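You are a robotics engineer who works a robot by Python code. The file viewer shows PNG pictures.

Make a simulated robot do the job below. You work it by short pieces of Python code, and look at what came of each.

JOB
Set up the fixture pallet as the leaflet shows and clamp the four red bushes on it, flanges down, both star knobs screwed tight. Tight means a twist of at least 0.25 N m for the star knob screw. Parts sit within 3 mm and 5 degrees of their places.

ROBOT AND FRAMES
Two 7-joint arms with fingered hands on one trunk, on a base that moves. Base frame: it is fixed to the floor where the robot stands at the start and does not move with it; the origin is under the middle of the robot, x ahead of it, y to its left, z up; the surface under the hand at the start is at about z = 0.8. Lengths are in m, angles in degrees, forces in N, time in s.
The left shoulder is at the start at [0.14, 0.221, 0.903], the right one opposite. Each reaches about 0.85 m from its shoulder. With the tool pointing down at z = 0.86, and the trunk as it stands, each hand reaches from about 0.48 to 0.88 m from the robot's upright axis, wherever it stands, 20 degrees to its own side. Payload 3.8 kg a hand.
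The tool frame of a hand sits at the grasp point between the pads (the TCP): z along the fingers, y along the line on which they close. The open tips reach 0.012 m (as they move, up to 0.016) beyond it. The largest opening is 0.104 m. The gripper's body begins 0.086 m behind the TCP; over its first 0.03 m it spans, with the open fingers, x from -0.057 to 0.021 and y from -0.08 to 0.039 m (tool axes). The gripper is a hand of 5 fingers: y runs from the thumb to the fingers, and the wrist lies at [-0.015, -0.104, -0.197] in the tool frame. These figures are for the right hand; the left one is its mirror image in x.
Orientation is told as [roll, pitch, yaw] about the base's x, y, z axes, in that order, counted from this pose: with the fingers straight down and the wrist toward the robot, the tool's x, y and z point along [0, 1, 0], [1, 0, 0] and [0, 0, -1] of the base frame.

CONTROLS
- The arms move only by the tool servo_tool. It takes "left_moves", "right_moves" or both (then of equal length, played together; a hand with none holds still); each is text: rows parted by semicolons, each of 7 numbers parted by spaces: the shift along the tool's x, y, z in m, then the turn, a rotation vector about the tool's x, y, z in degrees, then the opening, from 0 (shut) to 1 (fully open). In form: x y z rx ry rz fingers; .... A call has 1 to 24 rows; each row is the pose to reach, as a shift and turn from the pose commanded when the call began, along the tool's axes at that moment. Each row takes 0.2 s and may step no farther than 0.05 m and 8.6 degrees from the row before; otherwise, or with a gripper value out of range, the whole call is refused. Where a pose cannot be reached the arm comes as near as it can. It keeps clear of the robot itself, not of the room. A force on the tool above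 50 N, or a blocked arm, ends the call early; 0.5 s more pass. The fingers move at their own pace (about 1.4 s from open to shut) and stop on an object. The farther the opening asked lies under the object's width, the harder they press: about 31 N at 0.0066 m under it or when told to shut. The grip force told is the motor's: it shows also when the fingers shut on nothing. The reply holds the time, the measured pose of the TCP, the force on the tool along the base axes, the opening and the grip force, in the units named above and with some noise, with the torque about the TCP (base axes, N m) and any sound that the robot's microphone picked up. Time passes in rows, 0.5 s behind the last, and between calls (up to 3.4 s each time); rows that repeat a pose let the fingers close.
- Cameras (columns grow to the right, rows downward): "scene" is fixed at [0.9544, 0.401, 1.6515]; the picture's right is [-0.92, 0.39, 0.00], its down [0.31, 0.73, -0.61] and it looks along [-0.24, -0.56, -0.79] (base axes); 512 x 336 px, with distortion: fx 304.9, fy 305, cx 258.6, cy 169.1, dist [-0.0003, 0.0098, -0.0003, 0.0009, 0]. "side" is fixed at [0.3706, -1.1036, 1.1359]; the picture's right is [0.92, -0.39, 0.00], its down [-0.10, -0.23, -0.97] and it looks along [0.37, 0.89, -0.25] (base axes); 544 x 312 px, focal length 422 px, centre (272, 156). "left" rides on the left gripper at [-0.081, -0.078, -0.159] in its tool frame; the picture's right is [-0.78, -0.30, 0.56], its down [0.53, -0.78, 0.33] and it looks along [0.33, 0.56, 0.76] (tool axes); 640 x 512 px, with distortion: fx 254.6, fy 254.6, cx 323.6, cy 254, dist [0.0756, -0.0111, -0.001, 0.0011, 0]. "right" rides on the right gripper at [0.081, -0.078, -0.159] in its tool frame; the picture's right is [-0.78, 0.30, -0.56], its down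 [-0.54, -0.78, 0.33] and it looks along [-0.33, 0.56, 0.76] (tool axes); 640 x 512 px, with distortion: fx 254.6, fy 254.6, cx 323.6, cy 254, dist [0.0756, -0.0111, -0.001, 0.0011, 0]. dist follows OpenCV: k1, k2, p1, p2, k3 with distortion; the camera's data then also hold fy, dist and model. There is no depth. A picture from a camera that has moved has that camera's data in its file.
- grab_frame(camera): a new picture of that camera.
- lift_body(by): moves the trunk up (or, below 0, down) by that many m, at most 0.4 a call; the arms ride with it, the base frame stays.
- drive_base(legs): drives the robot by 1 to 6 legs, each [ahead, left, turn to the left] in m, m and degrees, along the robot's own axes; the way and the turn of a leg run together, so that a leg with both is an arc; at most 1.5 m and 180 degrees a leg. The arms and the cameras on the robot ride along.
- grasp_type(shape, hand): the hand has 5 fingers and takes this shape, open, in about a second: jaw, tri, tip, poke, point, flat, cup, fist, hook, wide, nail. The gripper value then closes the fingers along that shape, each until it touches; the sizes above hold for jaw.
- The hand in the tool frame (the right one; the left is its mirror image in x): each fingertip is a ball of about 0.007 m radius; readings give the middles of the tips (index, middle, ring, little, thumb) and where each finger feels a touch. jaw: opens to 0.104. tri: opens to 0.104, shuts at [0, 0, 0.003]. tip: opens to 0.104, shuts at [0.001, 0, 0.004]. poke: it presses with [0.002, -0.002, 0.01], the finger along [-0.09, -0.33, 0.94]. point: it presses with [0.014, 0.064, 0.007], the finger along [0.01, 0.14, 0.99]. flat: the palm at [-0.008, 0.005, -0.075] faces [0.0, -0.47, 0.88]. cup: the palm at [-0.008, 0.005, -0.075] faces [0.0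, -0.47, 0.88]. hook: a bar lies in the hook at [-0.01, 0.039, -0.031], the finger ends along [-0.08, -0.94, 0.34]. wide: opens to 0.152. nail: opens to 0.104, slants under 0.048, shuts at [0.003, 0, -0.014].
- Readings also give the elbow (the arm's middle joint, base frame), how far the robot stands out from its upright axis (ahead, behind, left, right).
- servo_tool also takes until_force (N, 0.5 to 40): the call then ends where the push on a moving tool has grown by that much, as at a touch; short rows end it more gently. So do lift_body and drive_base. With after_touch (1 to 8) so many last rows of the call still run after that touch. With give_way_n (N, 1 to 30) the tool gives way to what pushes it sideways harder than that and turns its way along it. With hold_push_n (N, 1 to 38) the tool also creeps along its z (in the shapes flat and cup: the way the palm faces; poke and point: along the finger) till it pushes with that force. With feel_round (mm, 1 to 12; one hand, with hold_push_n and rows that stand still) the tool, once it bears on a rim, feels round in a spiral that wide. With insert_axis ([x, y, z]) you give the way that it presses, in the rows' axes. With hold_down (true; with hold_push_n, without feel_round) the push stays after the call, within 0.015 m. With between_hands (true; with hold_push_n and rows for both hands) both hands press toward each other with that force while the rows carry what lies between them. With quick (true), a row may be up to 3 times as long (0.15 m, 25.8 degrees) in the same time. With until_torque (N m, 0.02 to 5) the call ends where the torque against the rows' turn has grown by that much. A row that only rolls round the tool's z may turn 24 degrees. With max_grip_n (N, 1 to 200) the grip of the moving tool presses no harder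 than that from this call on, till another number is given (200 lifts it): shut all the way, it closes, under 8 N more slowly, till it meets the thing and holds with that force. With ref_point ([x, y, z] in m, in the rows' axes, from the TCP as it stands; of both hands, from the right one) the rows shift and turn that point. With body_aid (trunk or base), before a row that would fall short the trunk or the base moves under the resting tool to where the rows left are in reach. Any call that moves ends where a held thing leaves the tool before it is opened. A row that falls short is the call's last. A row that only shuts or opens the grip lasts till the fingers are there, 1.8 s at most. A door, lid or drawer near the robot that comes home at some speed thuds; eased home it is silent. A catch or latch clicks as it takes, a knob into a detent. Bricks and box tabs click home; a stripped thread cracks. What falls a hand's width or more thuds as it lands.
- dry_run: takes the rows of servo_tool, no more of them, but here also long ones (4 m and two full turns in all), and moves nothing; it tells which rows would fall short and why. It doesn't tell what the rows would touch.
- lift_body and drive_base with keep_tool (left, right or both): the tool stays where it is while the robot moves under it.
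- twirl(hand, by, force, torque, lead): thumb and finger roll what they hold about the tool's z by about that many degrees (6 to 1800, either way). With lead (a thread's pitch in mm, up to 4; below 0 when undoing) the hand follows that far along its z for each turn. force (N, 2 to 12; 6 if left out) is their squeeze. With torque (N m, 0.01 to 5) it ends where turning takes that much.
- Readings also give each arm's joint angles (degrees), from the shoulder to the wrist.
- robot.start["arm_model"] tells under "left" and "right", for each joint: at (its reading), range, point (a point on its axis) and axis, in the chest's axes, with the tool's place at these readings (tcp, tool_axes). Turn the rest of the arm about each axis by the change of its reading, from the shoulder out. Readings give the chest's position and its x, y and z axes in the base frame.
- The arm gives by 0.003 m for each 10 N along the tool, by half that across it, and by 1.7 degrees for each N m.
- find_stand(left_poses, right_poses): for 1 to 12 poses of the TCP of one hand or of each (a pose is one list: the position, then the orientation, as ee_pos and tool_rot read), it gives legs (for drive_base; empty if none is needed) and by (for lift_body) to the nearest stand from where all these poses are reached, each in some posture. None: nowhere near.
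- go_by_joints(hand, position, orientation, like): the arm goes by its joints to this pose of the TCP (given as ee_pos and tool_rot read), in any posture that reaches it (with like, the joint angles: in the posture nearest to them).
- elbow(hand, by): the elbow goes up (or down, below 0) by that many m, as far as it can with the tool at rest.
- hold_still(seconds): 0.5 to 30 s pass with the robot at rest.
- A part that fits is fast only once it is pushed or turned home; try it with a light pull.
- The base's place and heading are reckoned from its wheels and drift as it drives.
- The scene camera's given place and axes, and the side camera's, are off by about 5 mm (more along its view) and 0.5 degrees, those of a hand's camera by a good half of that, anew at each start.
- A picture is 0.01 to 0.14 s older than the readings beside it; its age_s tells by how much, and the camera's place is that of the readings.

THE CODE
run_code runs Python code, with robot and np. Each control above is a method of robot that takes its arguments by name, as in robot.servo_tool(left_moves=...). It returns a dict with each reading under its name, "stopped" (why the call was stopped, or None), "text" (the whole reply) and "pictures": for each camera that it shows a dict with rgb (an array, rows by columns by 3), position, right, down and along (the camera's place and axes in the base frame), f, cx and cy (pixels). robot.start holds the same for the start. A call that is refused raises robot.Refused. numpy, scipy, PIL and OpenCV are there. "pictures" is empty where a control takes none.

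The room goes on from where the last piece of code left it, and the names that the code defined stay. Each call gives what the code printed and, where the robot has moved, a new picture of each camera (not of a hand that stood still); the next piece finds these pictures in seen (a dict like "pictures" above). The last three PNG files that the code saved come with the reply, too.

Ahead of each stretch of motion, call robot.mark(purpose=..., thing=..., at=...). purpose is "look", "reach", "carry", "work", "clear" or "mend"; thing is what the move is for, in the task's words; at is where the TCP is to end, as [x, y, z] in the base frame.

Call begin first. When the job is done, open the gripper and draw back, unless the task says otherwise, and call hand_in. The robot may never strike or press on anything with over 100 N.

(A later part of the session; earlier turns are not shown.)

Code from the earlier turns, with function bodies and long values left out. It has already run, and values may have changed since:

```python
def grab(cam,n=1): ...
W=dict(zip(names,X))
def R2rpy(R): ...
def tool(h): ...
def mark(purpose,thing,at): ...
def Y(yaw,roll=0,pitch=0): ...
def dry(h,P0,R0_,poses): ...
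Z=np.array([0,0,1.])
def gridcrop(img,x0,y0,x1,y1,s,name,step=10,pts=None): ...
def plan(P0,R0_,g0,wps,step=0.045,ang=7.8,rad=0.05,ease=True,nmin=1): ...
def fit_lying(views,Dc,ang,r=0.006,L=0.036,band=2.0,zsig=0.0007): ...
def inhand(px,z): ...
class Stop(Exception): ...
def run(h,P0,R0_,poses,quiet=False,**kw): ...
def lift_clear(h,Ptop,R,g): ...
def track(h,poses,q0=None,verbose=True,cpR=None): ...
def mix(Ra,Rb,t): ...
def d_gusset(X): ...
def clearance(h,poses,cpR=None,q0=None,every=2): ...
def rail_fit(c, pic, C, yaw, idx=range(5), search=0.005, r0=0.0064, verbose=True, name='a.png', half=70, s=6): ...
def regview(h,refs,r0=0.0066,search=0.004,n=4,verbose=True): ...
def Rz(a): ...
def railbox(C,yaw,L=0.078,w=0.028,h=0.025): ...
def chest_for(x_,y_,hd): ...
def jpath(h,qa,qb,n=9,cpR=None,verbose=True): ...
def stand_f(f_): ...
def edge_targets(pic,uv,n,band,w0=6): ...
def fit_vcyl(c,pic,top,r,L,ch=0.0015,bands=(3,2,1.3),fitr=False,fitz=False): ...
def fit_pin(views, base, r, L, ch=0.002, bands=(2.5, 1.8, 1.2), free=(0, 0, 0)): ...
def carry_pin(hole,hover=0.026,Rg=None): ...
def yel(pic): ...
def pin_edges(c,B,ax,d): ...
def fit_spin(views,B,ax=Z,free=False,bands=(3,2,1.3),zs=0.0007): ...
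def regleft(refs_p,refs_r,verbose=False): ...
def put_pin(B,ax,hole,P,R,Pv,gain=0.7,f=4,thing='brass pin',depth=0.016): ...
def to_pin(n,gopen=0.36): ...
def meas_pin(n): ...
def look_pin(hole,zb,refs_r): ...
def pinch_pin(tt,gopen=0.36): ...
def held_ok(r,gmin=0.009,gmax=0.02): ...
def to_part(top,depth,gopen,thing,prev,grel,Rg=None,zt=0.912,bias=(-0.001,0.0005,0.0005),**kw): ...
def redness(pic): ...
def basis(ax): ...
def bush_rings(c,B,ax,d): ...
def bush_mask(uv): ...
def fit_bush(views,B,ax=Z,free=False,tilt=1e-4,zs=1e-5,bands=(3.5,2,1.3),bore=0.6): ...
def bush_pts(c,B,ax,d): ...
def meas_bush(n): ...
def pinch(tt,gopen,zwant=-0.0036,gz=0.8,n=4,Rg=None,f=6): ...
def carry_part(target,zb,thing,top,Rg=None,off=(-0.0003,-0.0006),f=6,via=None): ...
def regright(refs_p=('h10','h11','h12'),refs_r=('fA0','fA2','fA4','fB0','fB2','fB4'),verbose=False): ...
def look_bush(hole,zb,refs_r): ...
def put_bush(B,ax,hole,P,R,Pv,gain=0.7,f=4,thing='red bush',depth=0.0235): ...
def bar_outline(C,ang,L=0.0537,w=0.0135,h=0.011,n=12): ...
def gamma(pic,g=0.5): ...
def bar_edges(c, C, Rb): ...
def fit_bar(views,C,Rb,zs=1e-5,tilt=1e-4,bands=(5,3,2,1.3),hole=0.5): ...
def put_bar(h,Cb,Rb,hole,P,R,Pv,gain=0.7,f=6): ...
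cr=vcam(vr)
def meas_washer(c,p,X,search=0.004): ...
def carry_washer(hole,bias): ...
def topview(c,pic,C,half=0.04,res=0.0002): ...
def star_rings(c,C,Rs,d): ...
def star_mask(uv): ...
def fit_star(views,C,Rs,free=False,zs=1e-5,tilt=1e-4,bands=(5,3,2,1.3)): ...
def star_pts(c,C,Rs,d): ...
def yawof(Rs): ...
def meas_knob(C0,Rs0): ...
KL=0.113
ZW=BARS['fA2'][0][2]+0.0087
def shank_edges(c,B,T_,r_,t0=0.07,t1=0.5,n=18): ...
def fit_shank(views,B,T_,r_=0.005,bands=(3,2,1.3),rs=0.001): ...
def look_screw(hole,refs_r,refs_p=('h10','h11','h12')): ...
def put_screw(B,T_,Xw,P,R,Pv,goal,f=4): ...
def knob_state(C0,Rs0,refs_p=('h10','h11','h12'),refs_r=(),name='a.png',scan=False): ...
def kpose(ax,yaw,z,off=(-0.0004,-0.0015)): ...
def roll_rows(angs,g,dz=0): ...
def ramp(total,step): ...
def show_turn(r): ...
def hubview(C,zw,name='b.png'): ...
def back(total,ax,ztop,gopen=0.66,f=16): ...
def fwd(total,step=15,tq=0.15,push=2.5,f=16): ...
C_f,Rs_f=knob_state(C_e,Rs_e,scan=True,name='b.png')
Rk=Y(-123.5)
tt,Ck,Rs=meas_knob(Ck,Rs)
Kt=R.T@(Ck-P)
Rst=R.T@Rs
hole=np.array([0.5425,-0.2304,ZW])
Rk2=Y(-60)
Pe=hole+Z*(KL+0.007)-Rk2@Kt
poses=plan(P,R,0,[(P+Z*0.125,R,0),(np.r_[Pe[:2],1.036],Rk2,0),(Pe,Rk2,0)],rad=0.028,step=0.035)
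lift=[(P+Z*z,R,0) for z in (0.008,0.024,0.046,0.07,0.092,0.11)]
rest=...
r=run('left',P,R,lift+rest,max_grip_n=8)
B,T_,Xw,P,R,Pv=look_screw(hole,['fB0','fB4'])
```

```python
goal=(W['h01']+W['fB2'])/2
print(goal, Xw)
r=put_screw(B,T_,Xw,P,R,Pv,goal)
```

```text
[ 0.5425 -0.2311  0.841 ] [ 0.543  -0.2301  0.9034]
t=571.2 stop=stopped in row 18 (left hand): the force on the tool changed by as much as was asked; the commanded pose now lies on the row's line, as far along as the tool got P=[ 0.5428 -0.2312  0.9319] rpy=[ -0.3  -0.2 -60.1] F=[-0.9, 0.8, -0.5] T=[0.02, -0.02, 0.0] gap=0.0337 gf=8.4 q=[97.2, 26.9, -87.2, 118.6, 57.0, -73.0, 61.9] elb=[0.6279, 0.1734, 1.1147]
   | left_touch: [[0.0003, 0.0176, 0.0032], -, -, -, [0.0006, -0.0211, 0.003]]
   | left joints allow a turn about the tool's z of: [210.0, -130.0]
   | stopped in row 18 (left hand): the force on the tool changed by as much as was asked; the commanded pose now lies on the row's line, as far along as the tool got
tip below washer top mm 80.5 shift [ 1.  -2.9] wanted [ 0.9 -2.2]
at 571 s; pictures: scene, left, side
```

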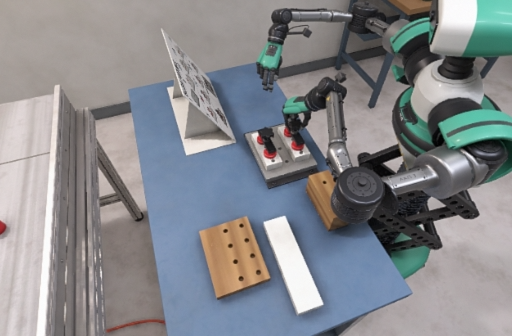

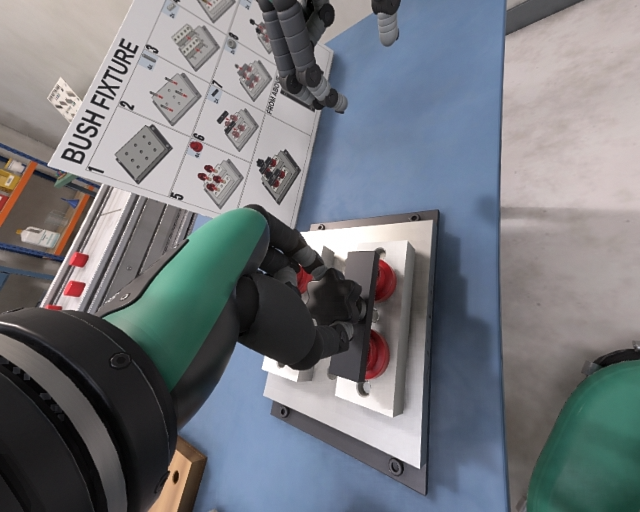

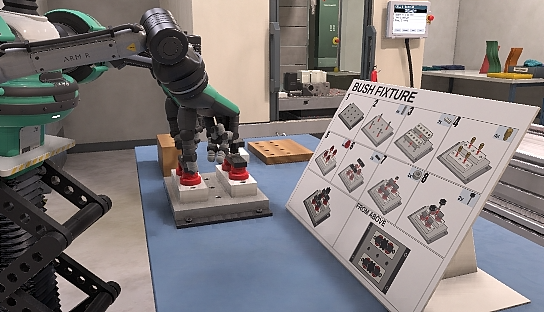

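```python
P,R=tool('left')
C2,Rs2=knob_state(P+R@Kt,R@Rst,refs_r=('fB0','fB4'))
AXB=C2[:2].copy()
yaws=np.arange(-60,-211,-15)
poses=[(kpose(AXB,y,0.932)[0],Y(y),0) for y in yaws]
print(dry('left',P,R,poses)); o=clearance('left',poses,every=2)
yaws=np.arange(-60,46,15)
poses=[(kpose(AXB,y,0.932)[0],Y(y),0) for y in yaws]
print(dry('left',P,R,poses)); o=clearance('left',poses,every=1)
```

```text
obs [] max res px 0 dP [ 0. -0. -0.] dR [-0.  0. -0.]
knob top [ 0.5422 -0.2304  0.9362] yaw 88.3 med 0.25 in tool [-0.1 -1.  -4.4]
every row is in reach
left fingertips at the last pose, as now bent (base frame): [[0.523, -0.217, 0.929], [0.539, -0.236, 0.991], [0.533, -0.252, 0.998], [0.528, -0.263, 1.003], [0.563, -0.241, 0.929]]
0 [ 0.543 -0.232  0.932] [ 97  27 -87 118  57 -73  62] e 0.000 leaf hand 0.232 arm 0.411 gus 0.303 zmin 1.002 wr [ 0.5  -0.13  1.13] el [0.63 0.17 1.12]
2 [ 0.543 -0.232  0.932] [ 94  31 -84 113  75 -60  21] e 0.000 leaf hand 0.226 arm 0.376 gus 0.292 zmin 1.002 wr [ 0.56 -0.13  1.13] el [0.63 0.19 1.1 ]
4 [ 0.542 -0.232  0.932] [ 89  28 -78 102  97 -65 -23] e 0.000 leaf hand 0.237 arm 0.329 gus 0.303 zmin 1.002 wr [ 0.61 -0.15  1.13] el [0.63 0.18 1.08]
6 [ 0.541 -0.232  0.932] [ 88  19 -74  87 109 -81 -58] e 0.000 leaf hand 0.218 arm 0.281 gus 0.283 zmin 1.002 wr [ 0.64 -0.19  1.13] el [0.62 0.13 1.07]
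8 [ 0.541 -0.231  0.932] [ 90   7 -75  71 114 -99 -86] e 0.000 leaf hand 0.213 arm 0.250 gus 0.266 zmin 1.002 wr [ 0.65 -0.25  1.13] el [0.6  0.08 1.08]
10 [ 0.541 -0.23   0.932] [  95   -3  -82   59  116 -113 -114] e 0.000 leaf hand 0.227 arm 0.251 gus 0.284 zmin 1.002 wr [ 0.62 -0.3   1.13] el [0.58 0.03 1.11]
every row is in reach
left fingertips at the last pose, as now bent (base frame): [[0.559, -0.212, 0.93], [0.537, -0.223, 0.992], [0.523, -0.212, 0.999], [0.513, -0.205, 1.004], [0.526, -0.245, 0.93]]
0 [ 0.543 -0.232  0.932] [ 97  27 -87 118  57 -73  62] e 0.000 leaf hand 0.232 arm 0.411 gus 0.303 zmin 1.002 wr [ 0.5  -0.13  1.13] el [0.63 0.17 1.12]
1 [ 0.544 -0.231  0.932] [ 98  22 -88 118  53 -84  78] e 0.000 leaf hand 0.242 arm 0.422 gus 0.317 zmin 1.002 wr [ 0.48 -0.15  1.13] el [0.63 0.15 1.12]
2 [ 0.544 -0.231  0.932] [ 98  17 -88 115  53 -94  92] e 0.000 leaf hand 0.246 arm 0.428 gus 0.320 zmin 1.002 wr [ 0.46 -0.17  1.13] el [0.62 0.12 1.12]
3 [ 0.544 -0.23   0.932] [  98   12  -88  111   54 -104  105] e 0.000 leaf hand 0.246 arm 0.428 gus 0.317 zmin 1.002 wr [ 0.45 -0.19  1.13] el [0.61 0.1  1.12]
4 [ 0.544 -0.23   0.932] [  97    6  -87  105   56 -113  117] e 0.000 leaf hand 0.246 arm 0.421 gus 0.317 zmin 1.002 wr [ 0.44 -0.22  1.13] el [0.6  0.07 1.11]
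5 [ 0.544 -0.23   0.932] [ 105    2  -93   99   69 -113  133] e 0.000 leaf hand 0.246 arm 0.415 gus 0.321 zmin 1.002 wr [ 0.44 -0.24  1.13] el [0.59 0.05 1.15]
6 [ 0.543 -0.229  0.932] [ 110   -3  -98   91   80 -113  146] e 0.000 leaf hand 0.247 arm 0.406 gus 0.328 zmin 1.002 wr [ 0.45 -0.27  1.13] el [0.58 0.03 1.17]
7 [ 0.543 -0.229  0.932] [ 113   -7 -102   83   92 -113  157] e 0.000 leaf hand 0.247 arm 0.392 gus 0.319 zmin 1.002 wr [ 0.46 -0.29  1.13] el [0.56 0.02 1.19]
at 571 s; pictures: scene, side, a.png
```

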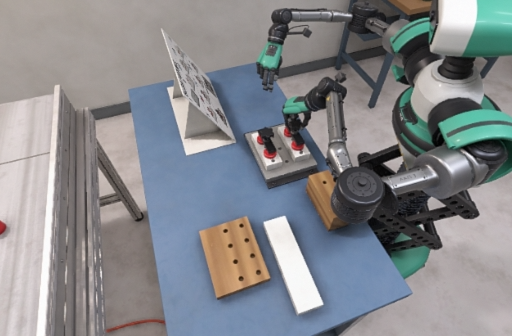

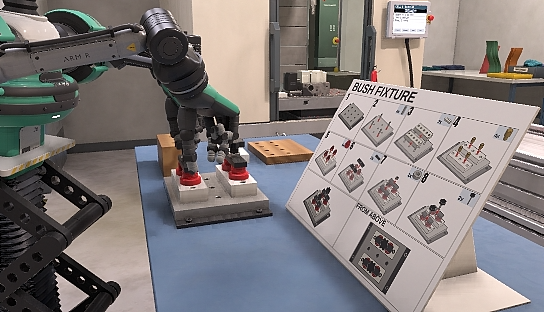

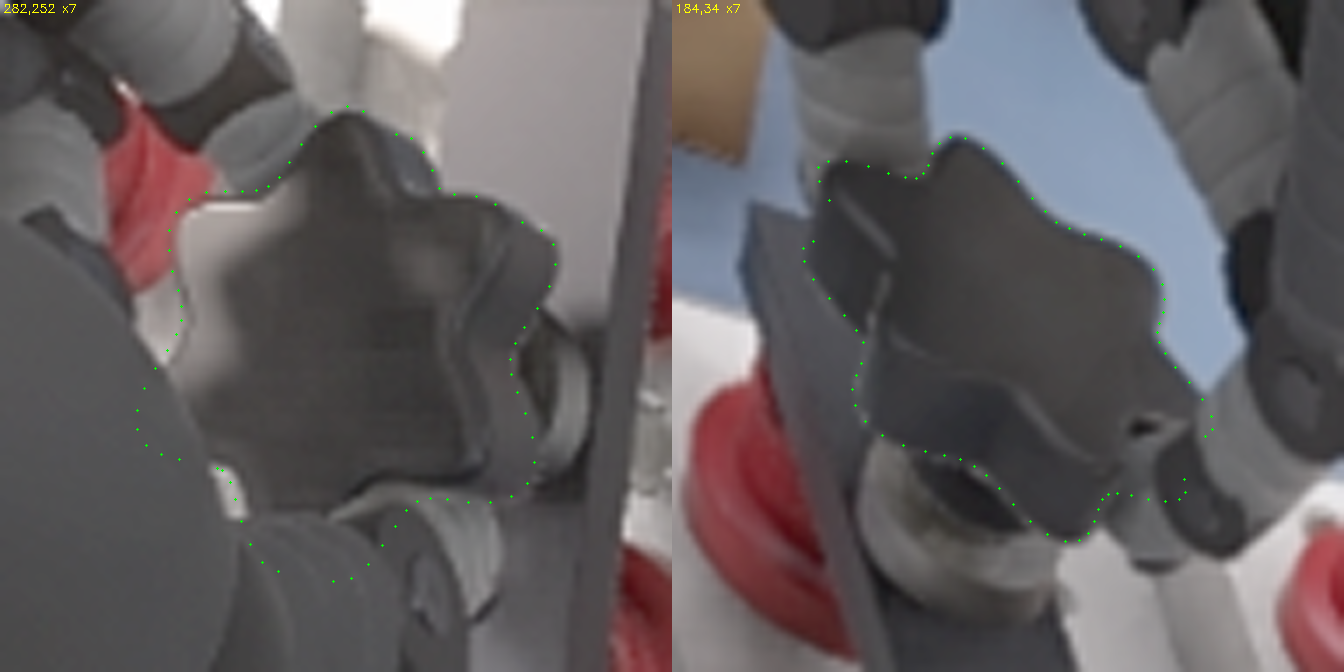

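```python
AXB=np.array([0.5424,-0.2306])
mark('work','star knob',np.r_[AXB,0.927])
r=fwd(125,step=12,f=12)
if not r['stopped']:
    r=back(180,AXB,0.9358)
    r=fwd(180)
P,R=tool('left')
C2,Rs2=knob_state(np.r_[AXB,0.935],R@Rst,refs_r=('fB0','fB4'),scan=True)
```

```text
t 574.1 None gap 0.0296 gf 11.7
   yaw 174.7 z 0.9323 T [0.0, 0.03, 0.02] F [-1.7, 3.9, 2.5] heard None
   back: yaw -5.2 off [-0.6 -0.6 -0.6]
   grip 0.0334 7.4 [[-0.0002, 0.0173, 0.0044], None, None, None, [-0.0009, -0.023, 0.003]] [0.5, 1.0, 0.8]
t 584.7 None gap 0.0312 gf 16.1
   yaw 174.7 z 0.9301 T [0.02, 0.15, 0.04] F [-5.5, 2.0, 3.2] heard None
obs ['h10', 'h11', 'fB4'] max res px 0.27 dP [-0.7  0.8  0.2] dR [0.06 0.04 0.01]
knob top [ 0.5422 -0.2314  0.9352] yaw -36.2 med 0.19 in tool [-1.5 -0.4 -4.9]
at 585 s; pictures: scene, left, side, a.png
```

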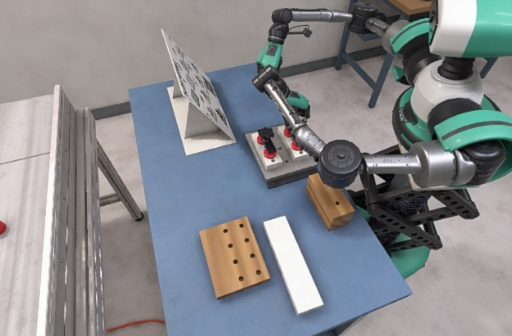

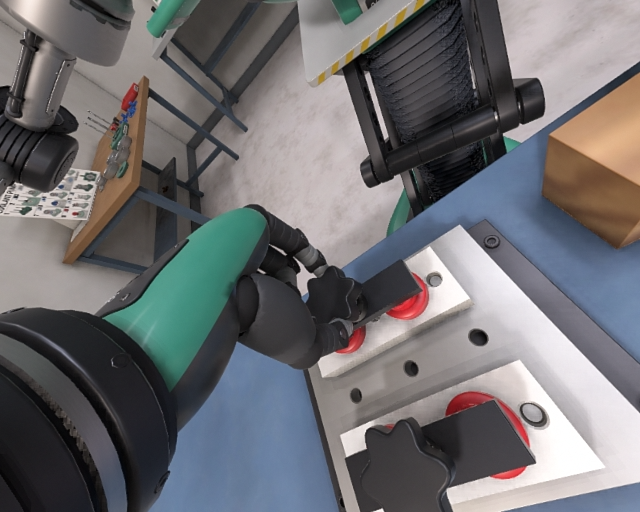

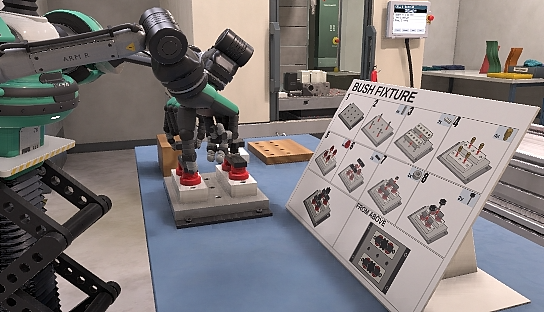

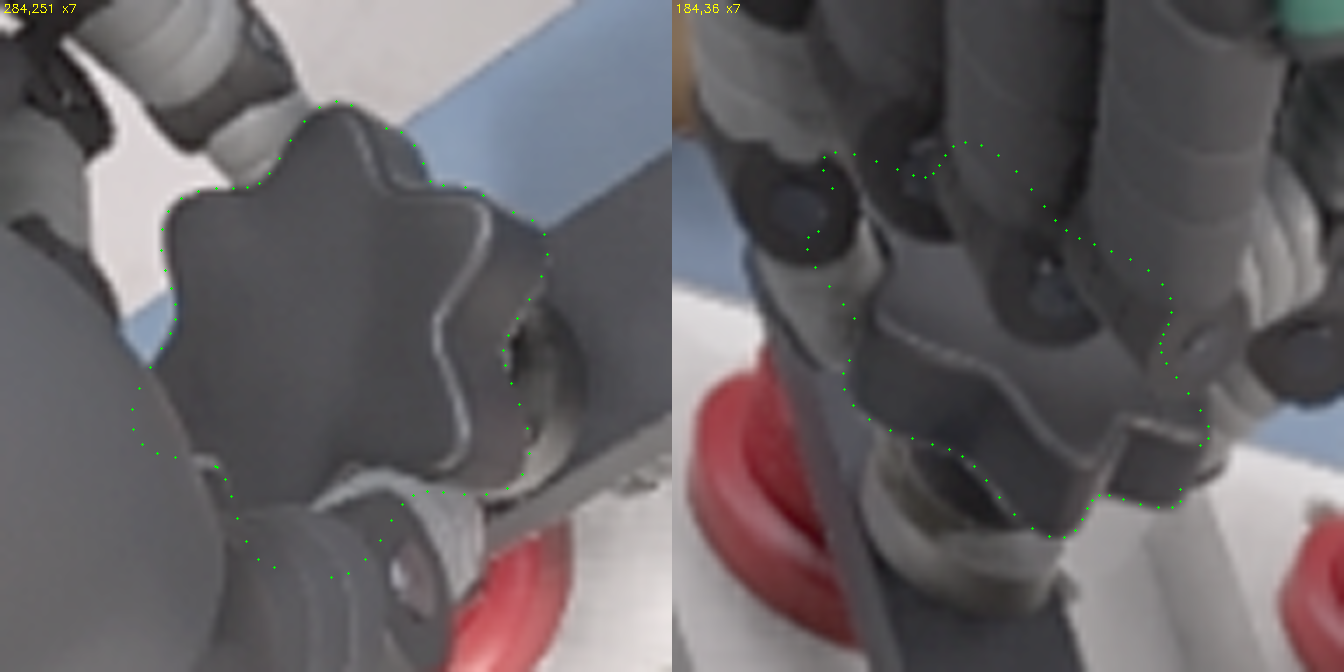

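```python
AXB=np.array([0.5423,-0.2310]); zt=0.9352
for i in range(3):
    r=back(180,AXB,zt)
    r=fwd(180)
    zt-=0.00075
    if r['stopped']: break
P,R=tool('left')
C2,Rs2=knob_state(np.r_[AXB,zt],R@Rst,refs_r=('fB0','fB4'),scan=True)
```

```text
back: yaw -5.1 off [ 0.2 -1.  -4.3]
   grip 0.0331 8.3 [[-0.0015, 0.017, 0.0044], None, None, None, [-0.0002, -0.0209, 0.003]] [1.4, -0.8, 0.8]
t 594.1 None gap 0.031 gf 16.3
   yaw 174.7 z 0.9304 T [0.02, 0.05, 0.04] F [-1.9, -2.2, 3.0] heard None
   back: yaw -5.0 off [-2.  -0.  -2.5]
   grip 0.0321 16.3 [[-0.0001, 0.0174, 0.0037], None, None, None, [0.0001, -0.0213, 0.0032]] [0.2, -0.3, 1.2]
t 603.2 None gap 0.0306 gf 15.9
   yaw 174.7 z 0.9292 T [0.01, 0.06, 0.05] F [-3.1, 0.3, 3.5] heard None
   back: yaw -5.2 off [ 1.2  0.  -3.5]
   grip 0.0327 13.4 [[0.0004, 0.0168, 0.0043], None, None, None, [0.0006, -0.0216, 0.0033]] [0.5, -0.7, -0.9]
t 612.9 None gap 0.0294 gf 16.0
   yaw 174.5 z 0.9291 T [-0.02, 0.03, 0.05] F [-3.0, 1.2, 2.9] heard None
obs ['h10', 'h11', 'h12', 'fB4'] max res px 0.24 dP [-1.1 -1.   0.3] dR [-0.03  0.07  0.01]
knob top [ 0.5421 -0.2311  0.9326] yaw -36.0 med 0.22 in tool [-0.9 -1.1 -3.2]
at 613 s; pictures: scene, side, a.png
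```

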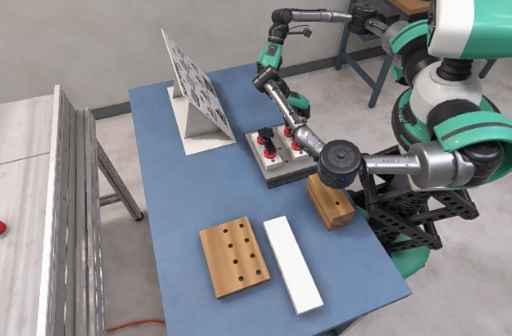

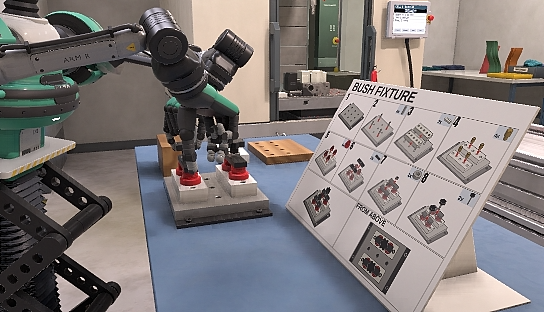

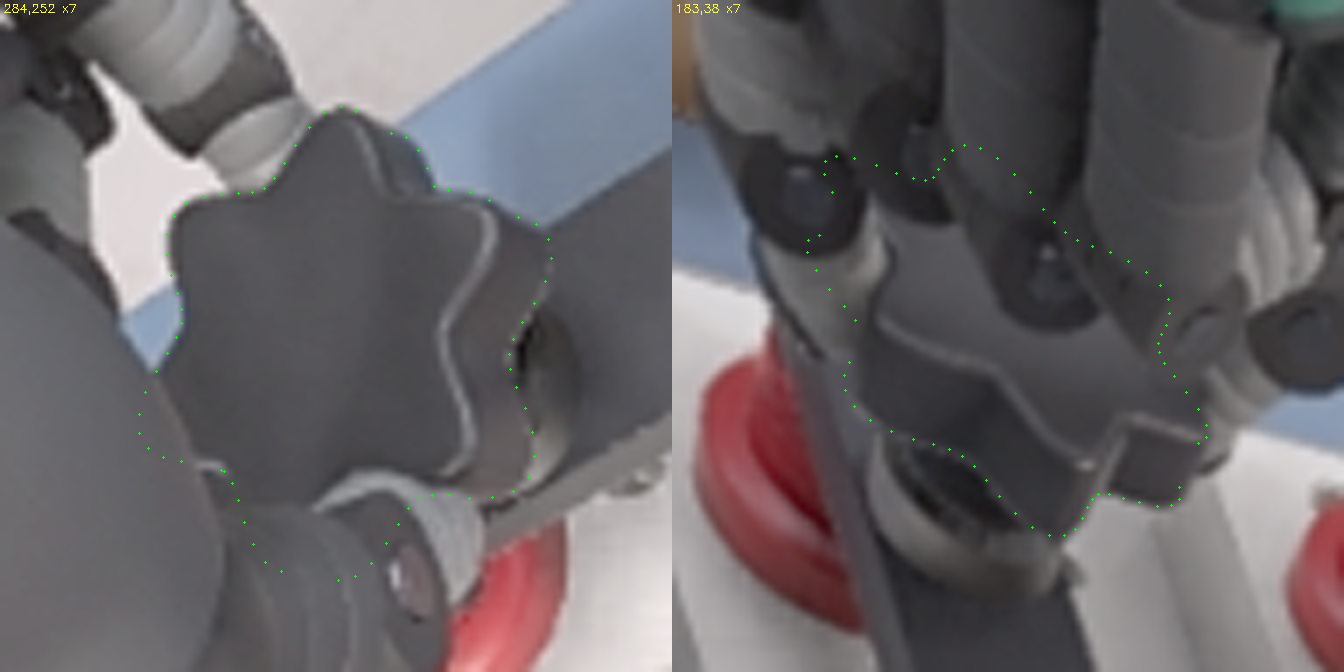

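```python
zt=0.9326
for i in range(4):
    r=back(180,AXB,zt)
    r=fwd(180)
    zt-=0.00075
    if r['stopped']: break
P,R=tool('left')
C2,Rs2=knob_state(np.r_[AXB,zt],R@Rst,refs_r=('fB0','fB4'),scan=True)
```

```text
back: yaw -5.1 off [-0.8  1.2 -0.3]
   grip 0.0309 16.1 [[-0.0001, 0.0161, 0.0044], None, None, None, [0.0001, -0.0215, 0.0032]] [1.0, -0.1, 0.7]
t 622.0 None gap 0.0296 gf 16.2
   yaw 174.5 z 0.9271 T [0.06, 0.07, 0.06] F [-4.4, 4.2, 2.2] heard None
   back: yaw -5.3 off [ 0.7 -0.1 -3.1]
   grip 0.0341 6.8 [[0.0002, 0.0178, 0.0042], None, None, None, [0.0, -0.0215, 0.0027]] [0.1, 1.7, -0.2]
t 631.5 None gap 0.0314 gf 15.6
   yaw 174.7 z 0.9252 T [0.01, 0.04, 0.01] F [-1.9, 2.7, 3.5] heard None
   back: yaw -5.1 off [-0.3  0.9 -2.4]
   grip 0.0328 7.6 [[0.0009, 0.0187, 0.0045], None, None, None, [-0.0003, -0.0217, 0.0034]] [0.2, 1.7, 0.0]
t 641.5 None gap 0.0291 gf 15.6
   yaw 174.6 z 0.9242 T [0.0, 0.03, 0.02] F [-3.8, 4.8, 2.2] heard None
   back: yaw -5.4 off [-0.3 -0.1 -3.3]
   grip 0.0361 12.6 [[-0.003, 0.0176, 0.0027], None, None, None, [-0.0007, -0.0228, 0.0021]] [0.7, 3.4, 0.3]
t 650.6 stopped in row 11 (left hand): the torque grew by the amount asked; the commanded pose is now the measured one gap 0.027 gf 16.4
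   yaw -131.1 z 0.9257 T [0.03, 0.03, 0.08] F [-4.6, 1.0, 0.9] heard None
obs ['h10', 'fB4'] max res px 0.08 dP [ 0.1 -1.5  0.6] dR [-0.09  0.01 -0.01]
knob top [ 0.5425 -0.2323  0.9293] yaw 19.2 med 0.22 in tool [ 0.4 -1.2 -3. ]
at 651 s; pictures: scene, left, side, a.png
```

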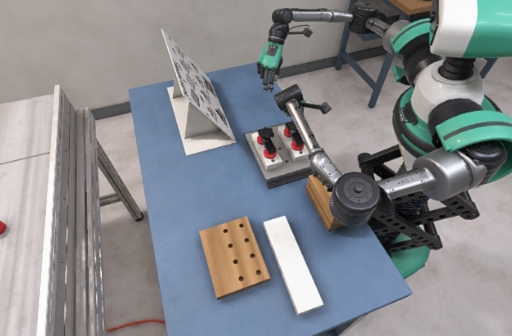

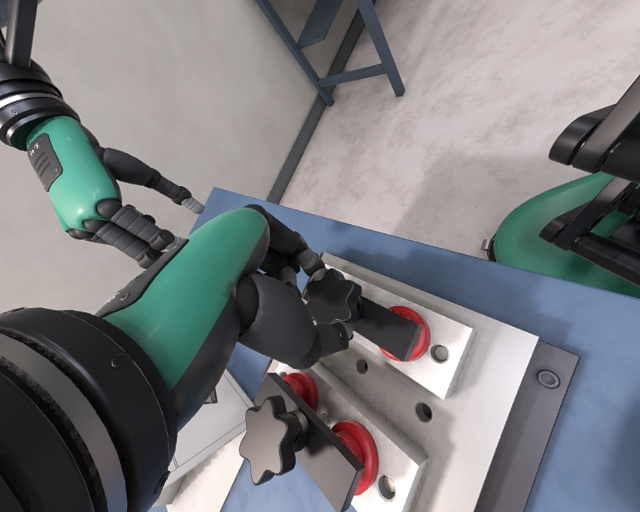

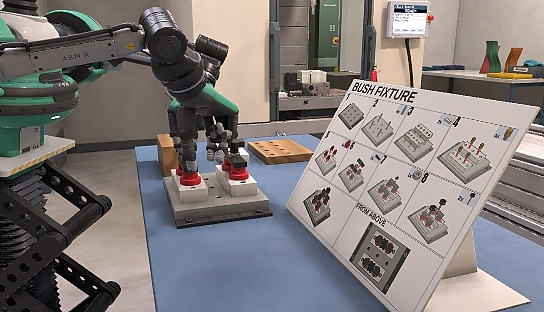

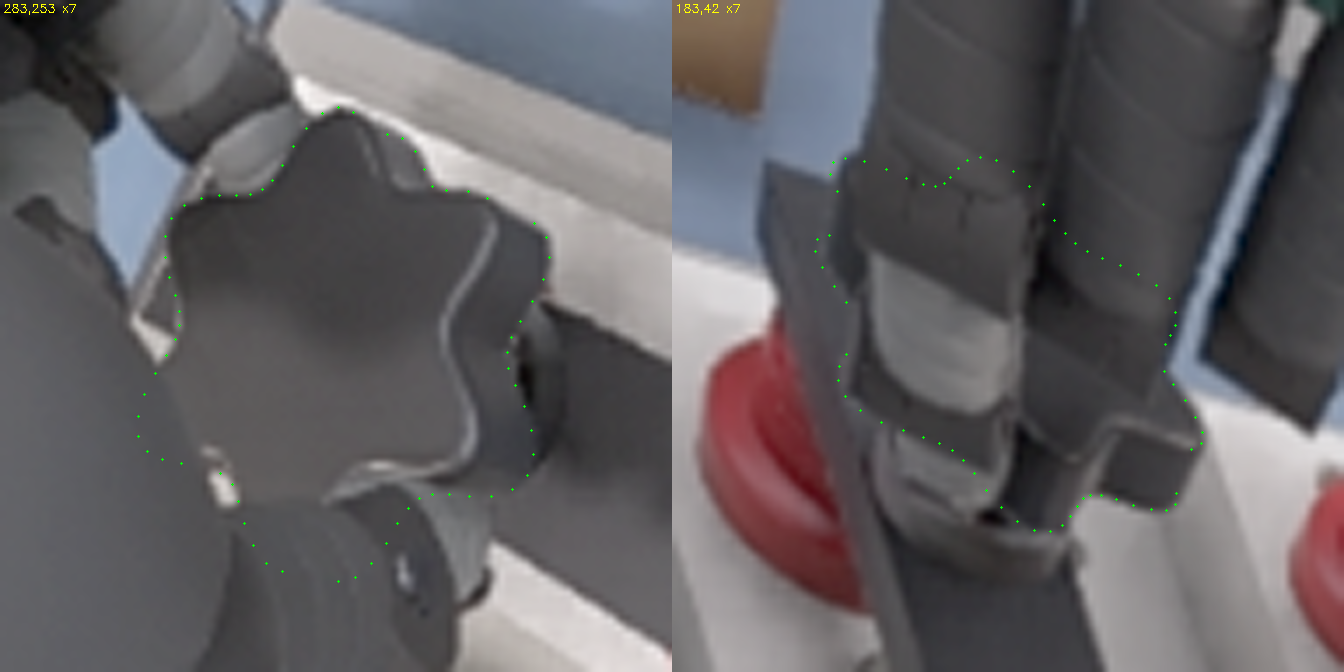

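```python
r=fwd(42,step=3,tq=0.33,push=2.5,f=28)
print(r['text'])
C2f,Rs2f=knob_state(C2,Rs2,refs_r=('fB0','fB4'),scan=True,name='b.png')
```

```text
t 652.5 stopped in row 6 (left hand): the torque grew by the amount asked; the commanded pose is now the measured one gap 0.0244 gf 27.4
   yaw -144.2 z 0.9247 T [0.0, -0.03, 0.34] F [-1.0, 1.8, -0.1] heard None
time_s: 652.5
left_ee_pos: [0.5423, -0.2303, 0.9245]
left_tool_rot: [0.7, -0.4, -144.0]
left_force: [-1.0, 1.8, -0.1]
left_ft_torque: [0.0, -0.03, 0.34]
left_finger_gap: 0.0244
left_gripper_force: 27.4
left_shape: tip
left_fingertips: [[0.0007, 0.0197, 0.0035], [0.008, -0.0019, -0.059], [0.0246, -0.0049, -0.065], [0.0372, -0.0046, -0.0708], [-0.0049, -0.0233, 0.0032]]
left_touch: [[-0.0002, 0.0178, 0.0041], -, -, -, [-0.0037, -0.0205, 0.003]]
left_joint angles: [91.0, 21.7, -79.7, 90.2, 111.1, -73.1, -53.8]
left_elbow: [0.624, 0.1476, 1.0812]
right_ee_pos: [0.533, -0.4387, 0.9489]
right_tool_rot: [0.1, -0.3, 43.4]
right_force: [0.2, -0.3, -1.0]
right_ft_torque: [0.01, -0.01, 0.03]
right_finger_gap: 0.0508
right_gripper_force: 0.0
right_shape: tri
right_fingertips: [[0.0086, 0.0335, 0.0047], [-0.0096, 0.0323, 0.0035], [-0.0256, -0.0067, -0.055], [-0.0362, -0.0092, -0.0607], [0.0001, -0.0337, 0.0031]]
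right_joint angles: [78.7, 69.0, -60.7, 96.9, 109.7, -73.3, -45.3]
right_elbow: [0.1415, -0.4947, 1.0874]
left joints allow a turn about the tool's z of: [120.0, -210.0]
trunk travel left (down, up): [-0.203, 0.253]
robot x, y, heading: [0.1892, 0.022, -25.7]
stands out: [0.578, 0.35, 0.37, 0.554]
chest position: [0.2059, 0.0168, 1.1299]
chest axes: [[0.8871, -0.4301, -0.1675], [0.4363, 0.8998, -0.0002], [0.1508, -0.0729, 0.9859]]
stopped in row 6 (left hand): the torque grew by the amount asked; the commanded pose is now the measured one
obs ['h10', 'h11', 'fB4'] max res px 0.57 dP [ 0.8 -1.2  0.6] dR [-0.04 -0.06  0.06]
knob top [ 0.5428 -0.2312  0.93  ] yaw 76.8 med 0.18 in tool [-2.5 -1.8 -4.8]
at 653 s; pictures: scene, left, side, b.png
```

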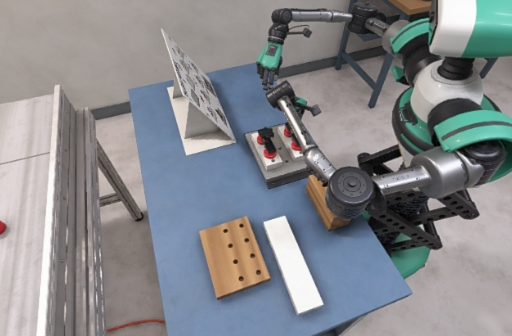

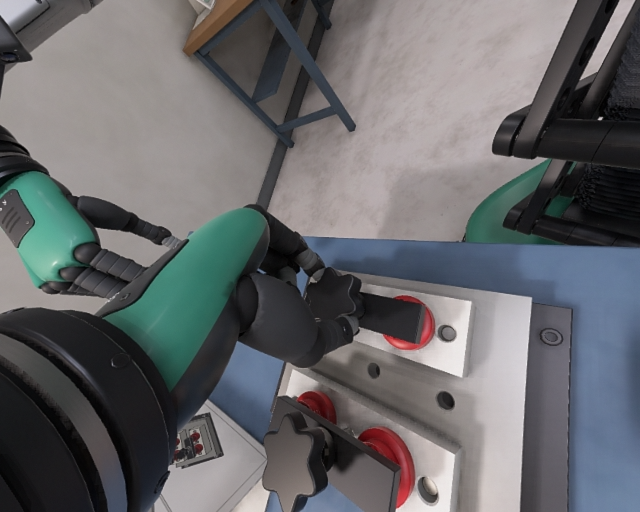

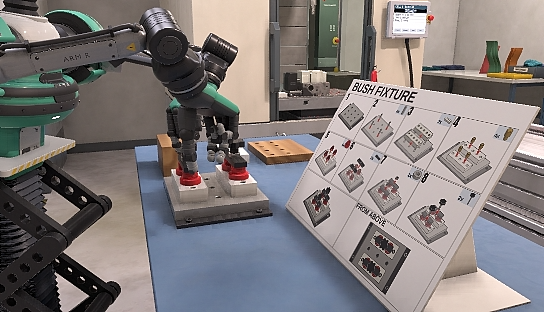

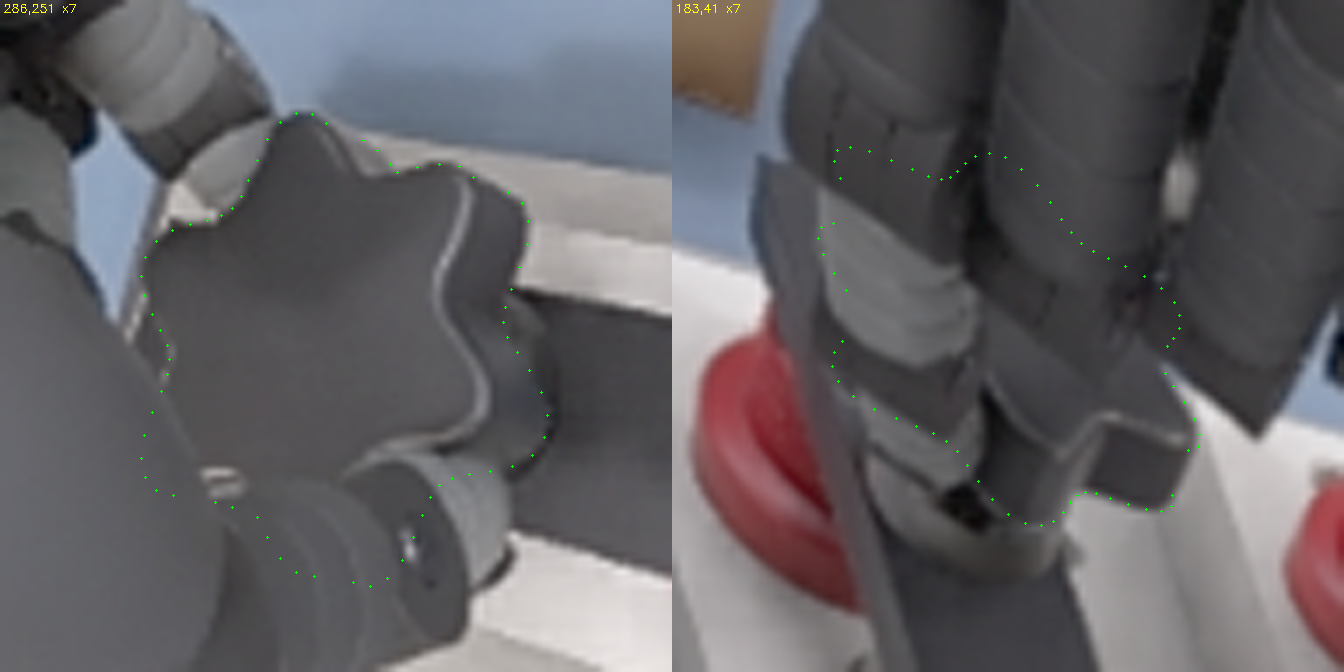

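```python
pl=grab('left',8)
from PIL import Image
im=gamma(pl,0.65)
a=np.clip(im['f32'] if isinstance(im,dict) and 'f32' in im else im,0,255).astype(np.uint8)
Image.fromarray(a[360:512,240:470]).resize((230*6,152*6),Image.BICUBIC).save('a.png')
pr=grab('right',8); a=np.clip(gamma(pr,0.65)['f32'],0,255).astype(np.uint8)
Image.fromarray(a[0:240,130:450]).resize((320*4,240*4),Image.BICUBIC).save('b.png')
```

```text
at 653 s; pictures: a.png, b.png
```

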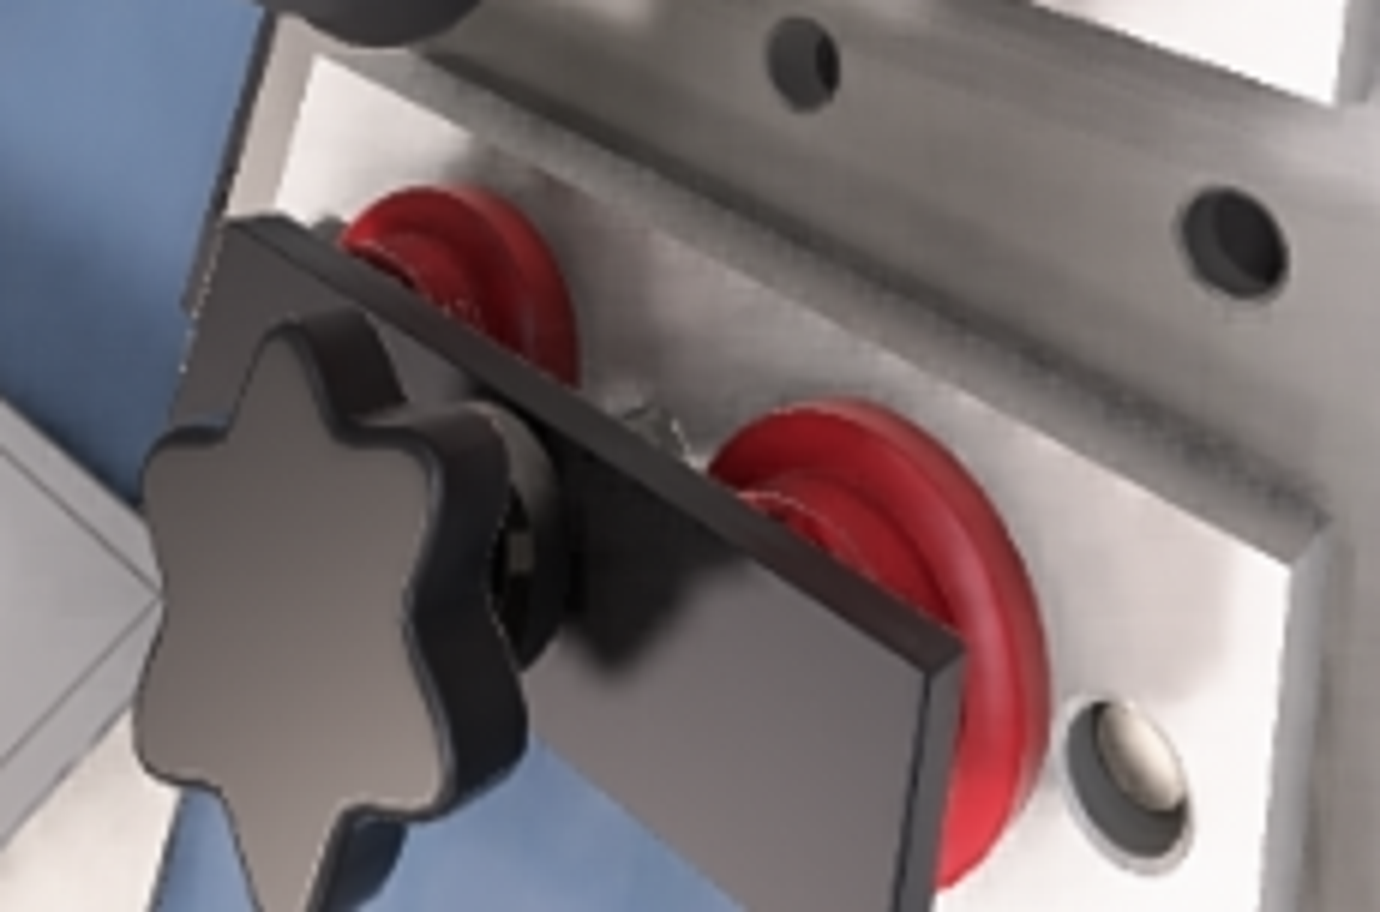

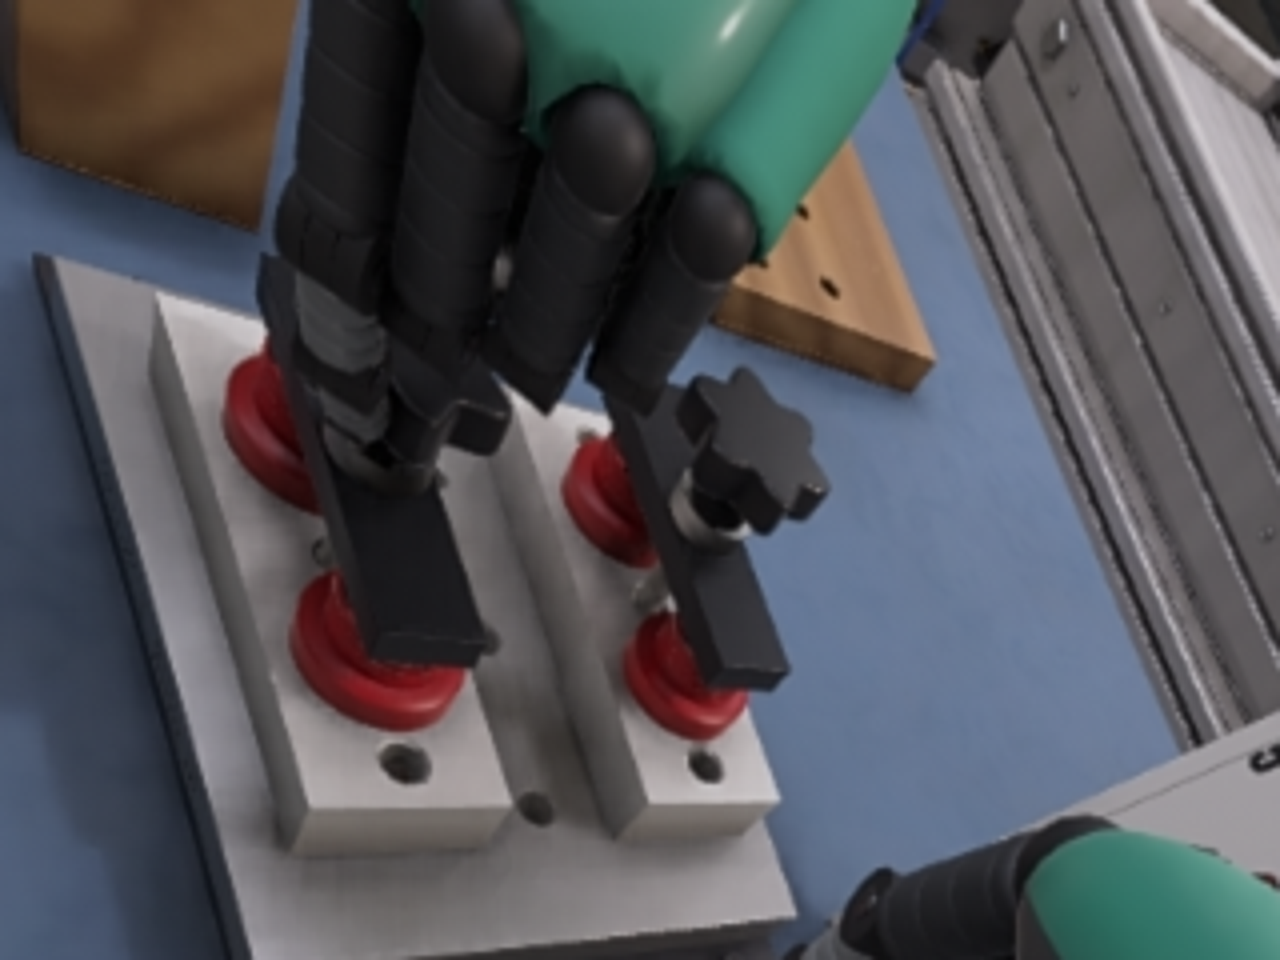

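```python
P,R=tool('left'); Pend=np.array([0.55,-0.08,1.07])
poses=plan(P,R,0.62,[(P+Z*0.065,R,0.62),(Pend,Y(-110),0.9)],rad=0.035)
print(dry('left',P,R,poses))
mark('clear','star knob',Pend)
r=run('left',P,R,[(P,R,0.62)]+poses,max_grip_n=28)
```

```text
every row is in reach
left fingertips at the last pose, as now bent (base frame): [[0.545, -0.097, 1.067], [0.56, -0.079, 1.13], [0.577, -0.082, 1.136], [0.588, -0.086, 1.142], [0.555, -0.055, 1.068]]
t=655.9 stop=None P=[ 0.5542 -0.0826  1.0711] rpy=[   0.3    0.2 -110.6] F=[0.4, -0.4, 0.9] T=[0.02, 0.02, -0.03] gap=0.0959 gf=0.1 q=[104.6, 55.7, -68.7, 121.7, 115.7, -74.2, -15.0] elb=[0.6026, 0.3186, 1.1479]
   | left joints allow a turn about the tool's z of: [150.0, -210.0]
at 656 s; pictures: scene, left, side
```

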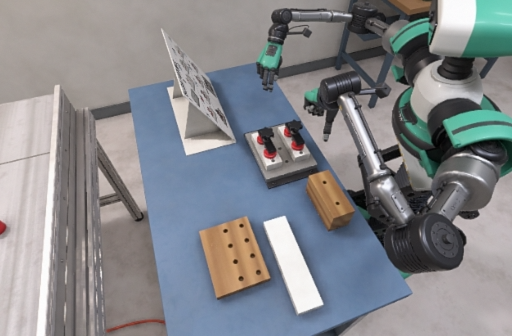

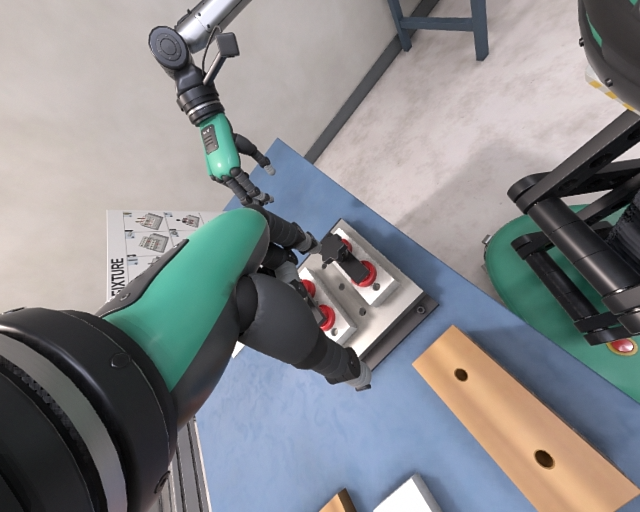

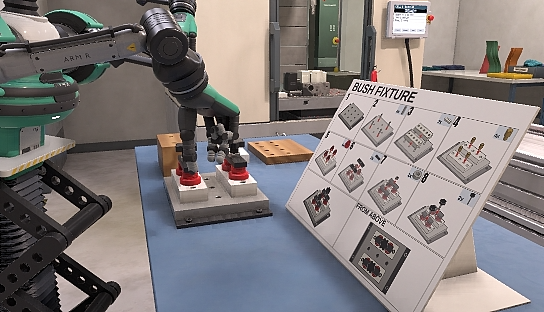

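```python
pr=grab('right',10); a=np.clip(gamma(pr,0.65)['f32'],0,255).astype(np.uint8)
Image.fromarray(a[0:250,125:345]).resize((220*5,250*5),Image.BICUBIC).save('a.png')
for C0_,Rs0_ in ((C_f,Rs_f),(C2f,Rs2f)):
    o=fit_star([(cr,pr)],C0_,Rs0_,bands=(3,2,1.3)); print(np.round(o[0],4),'yaw %.1f (was %.1f) med %.2f'%(yawof(o[1]),yawof(Rs0_),o[3]))
ps=grab('side',10); a=np.clip(ps['f32'],0,255).astype(np.uint8)
Image.fromarray(a[80:312,140:544]).resize((404*4,232*4),Image.LANCZOS).save('b.png')
pc=grab('scene',10); a=np.clip(pc['f32'],0,255).astype(np.uint8); b=robot.start['pictures']['scene']['rgb']
Image.fromarray(np.hstack([b[20:336,120:420],a[20:336,120:420]]).astype(np.uint8)).resize((1500,790),Image.LANCZOS).save('c.png')
```

```text
[ 0.6472 -0.2363  0.9302] yaw 141.1 (was 139.6) med 0.24
[ 0.5429 -0.2302  0.93  ] yaw 78.2 (was 76.8) med 0.21
at 656 s; pictures: a.png, b.png, c.png
```

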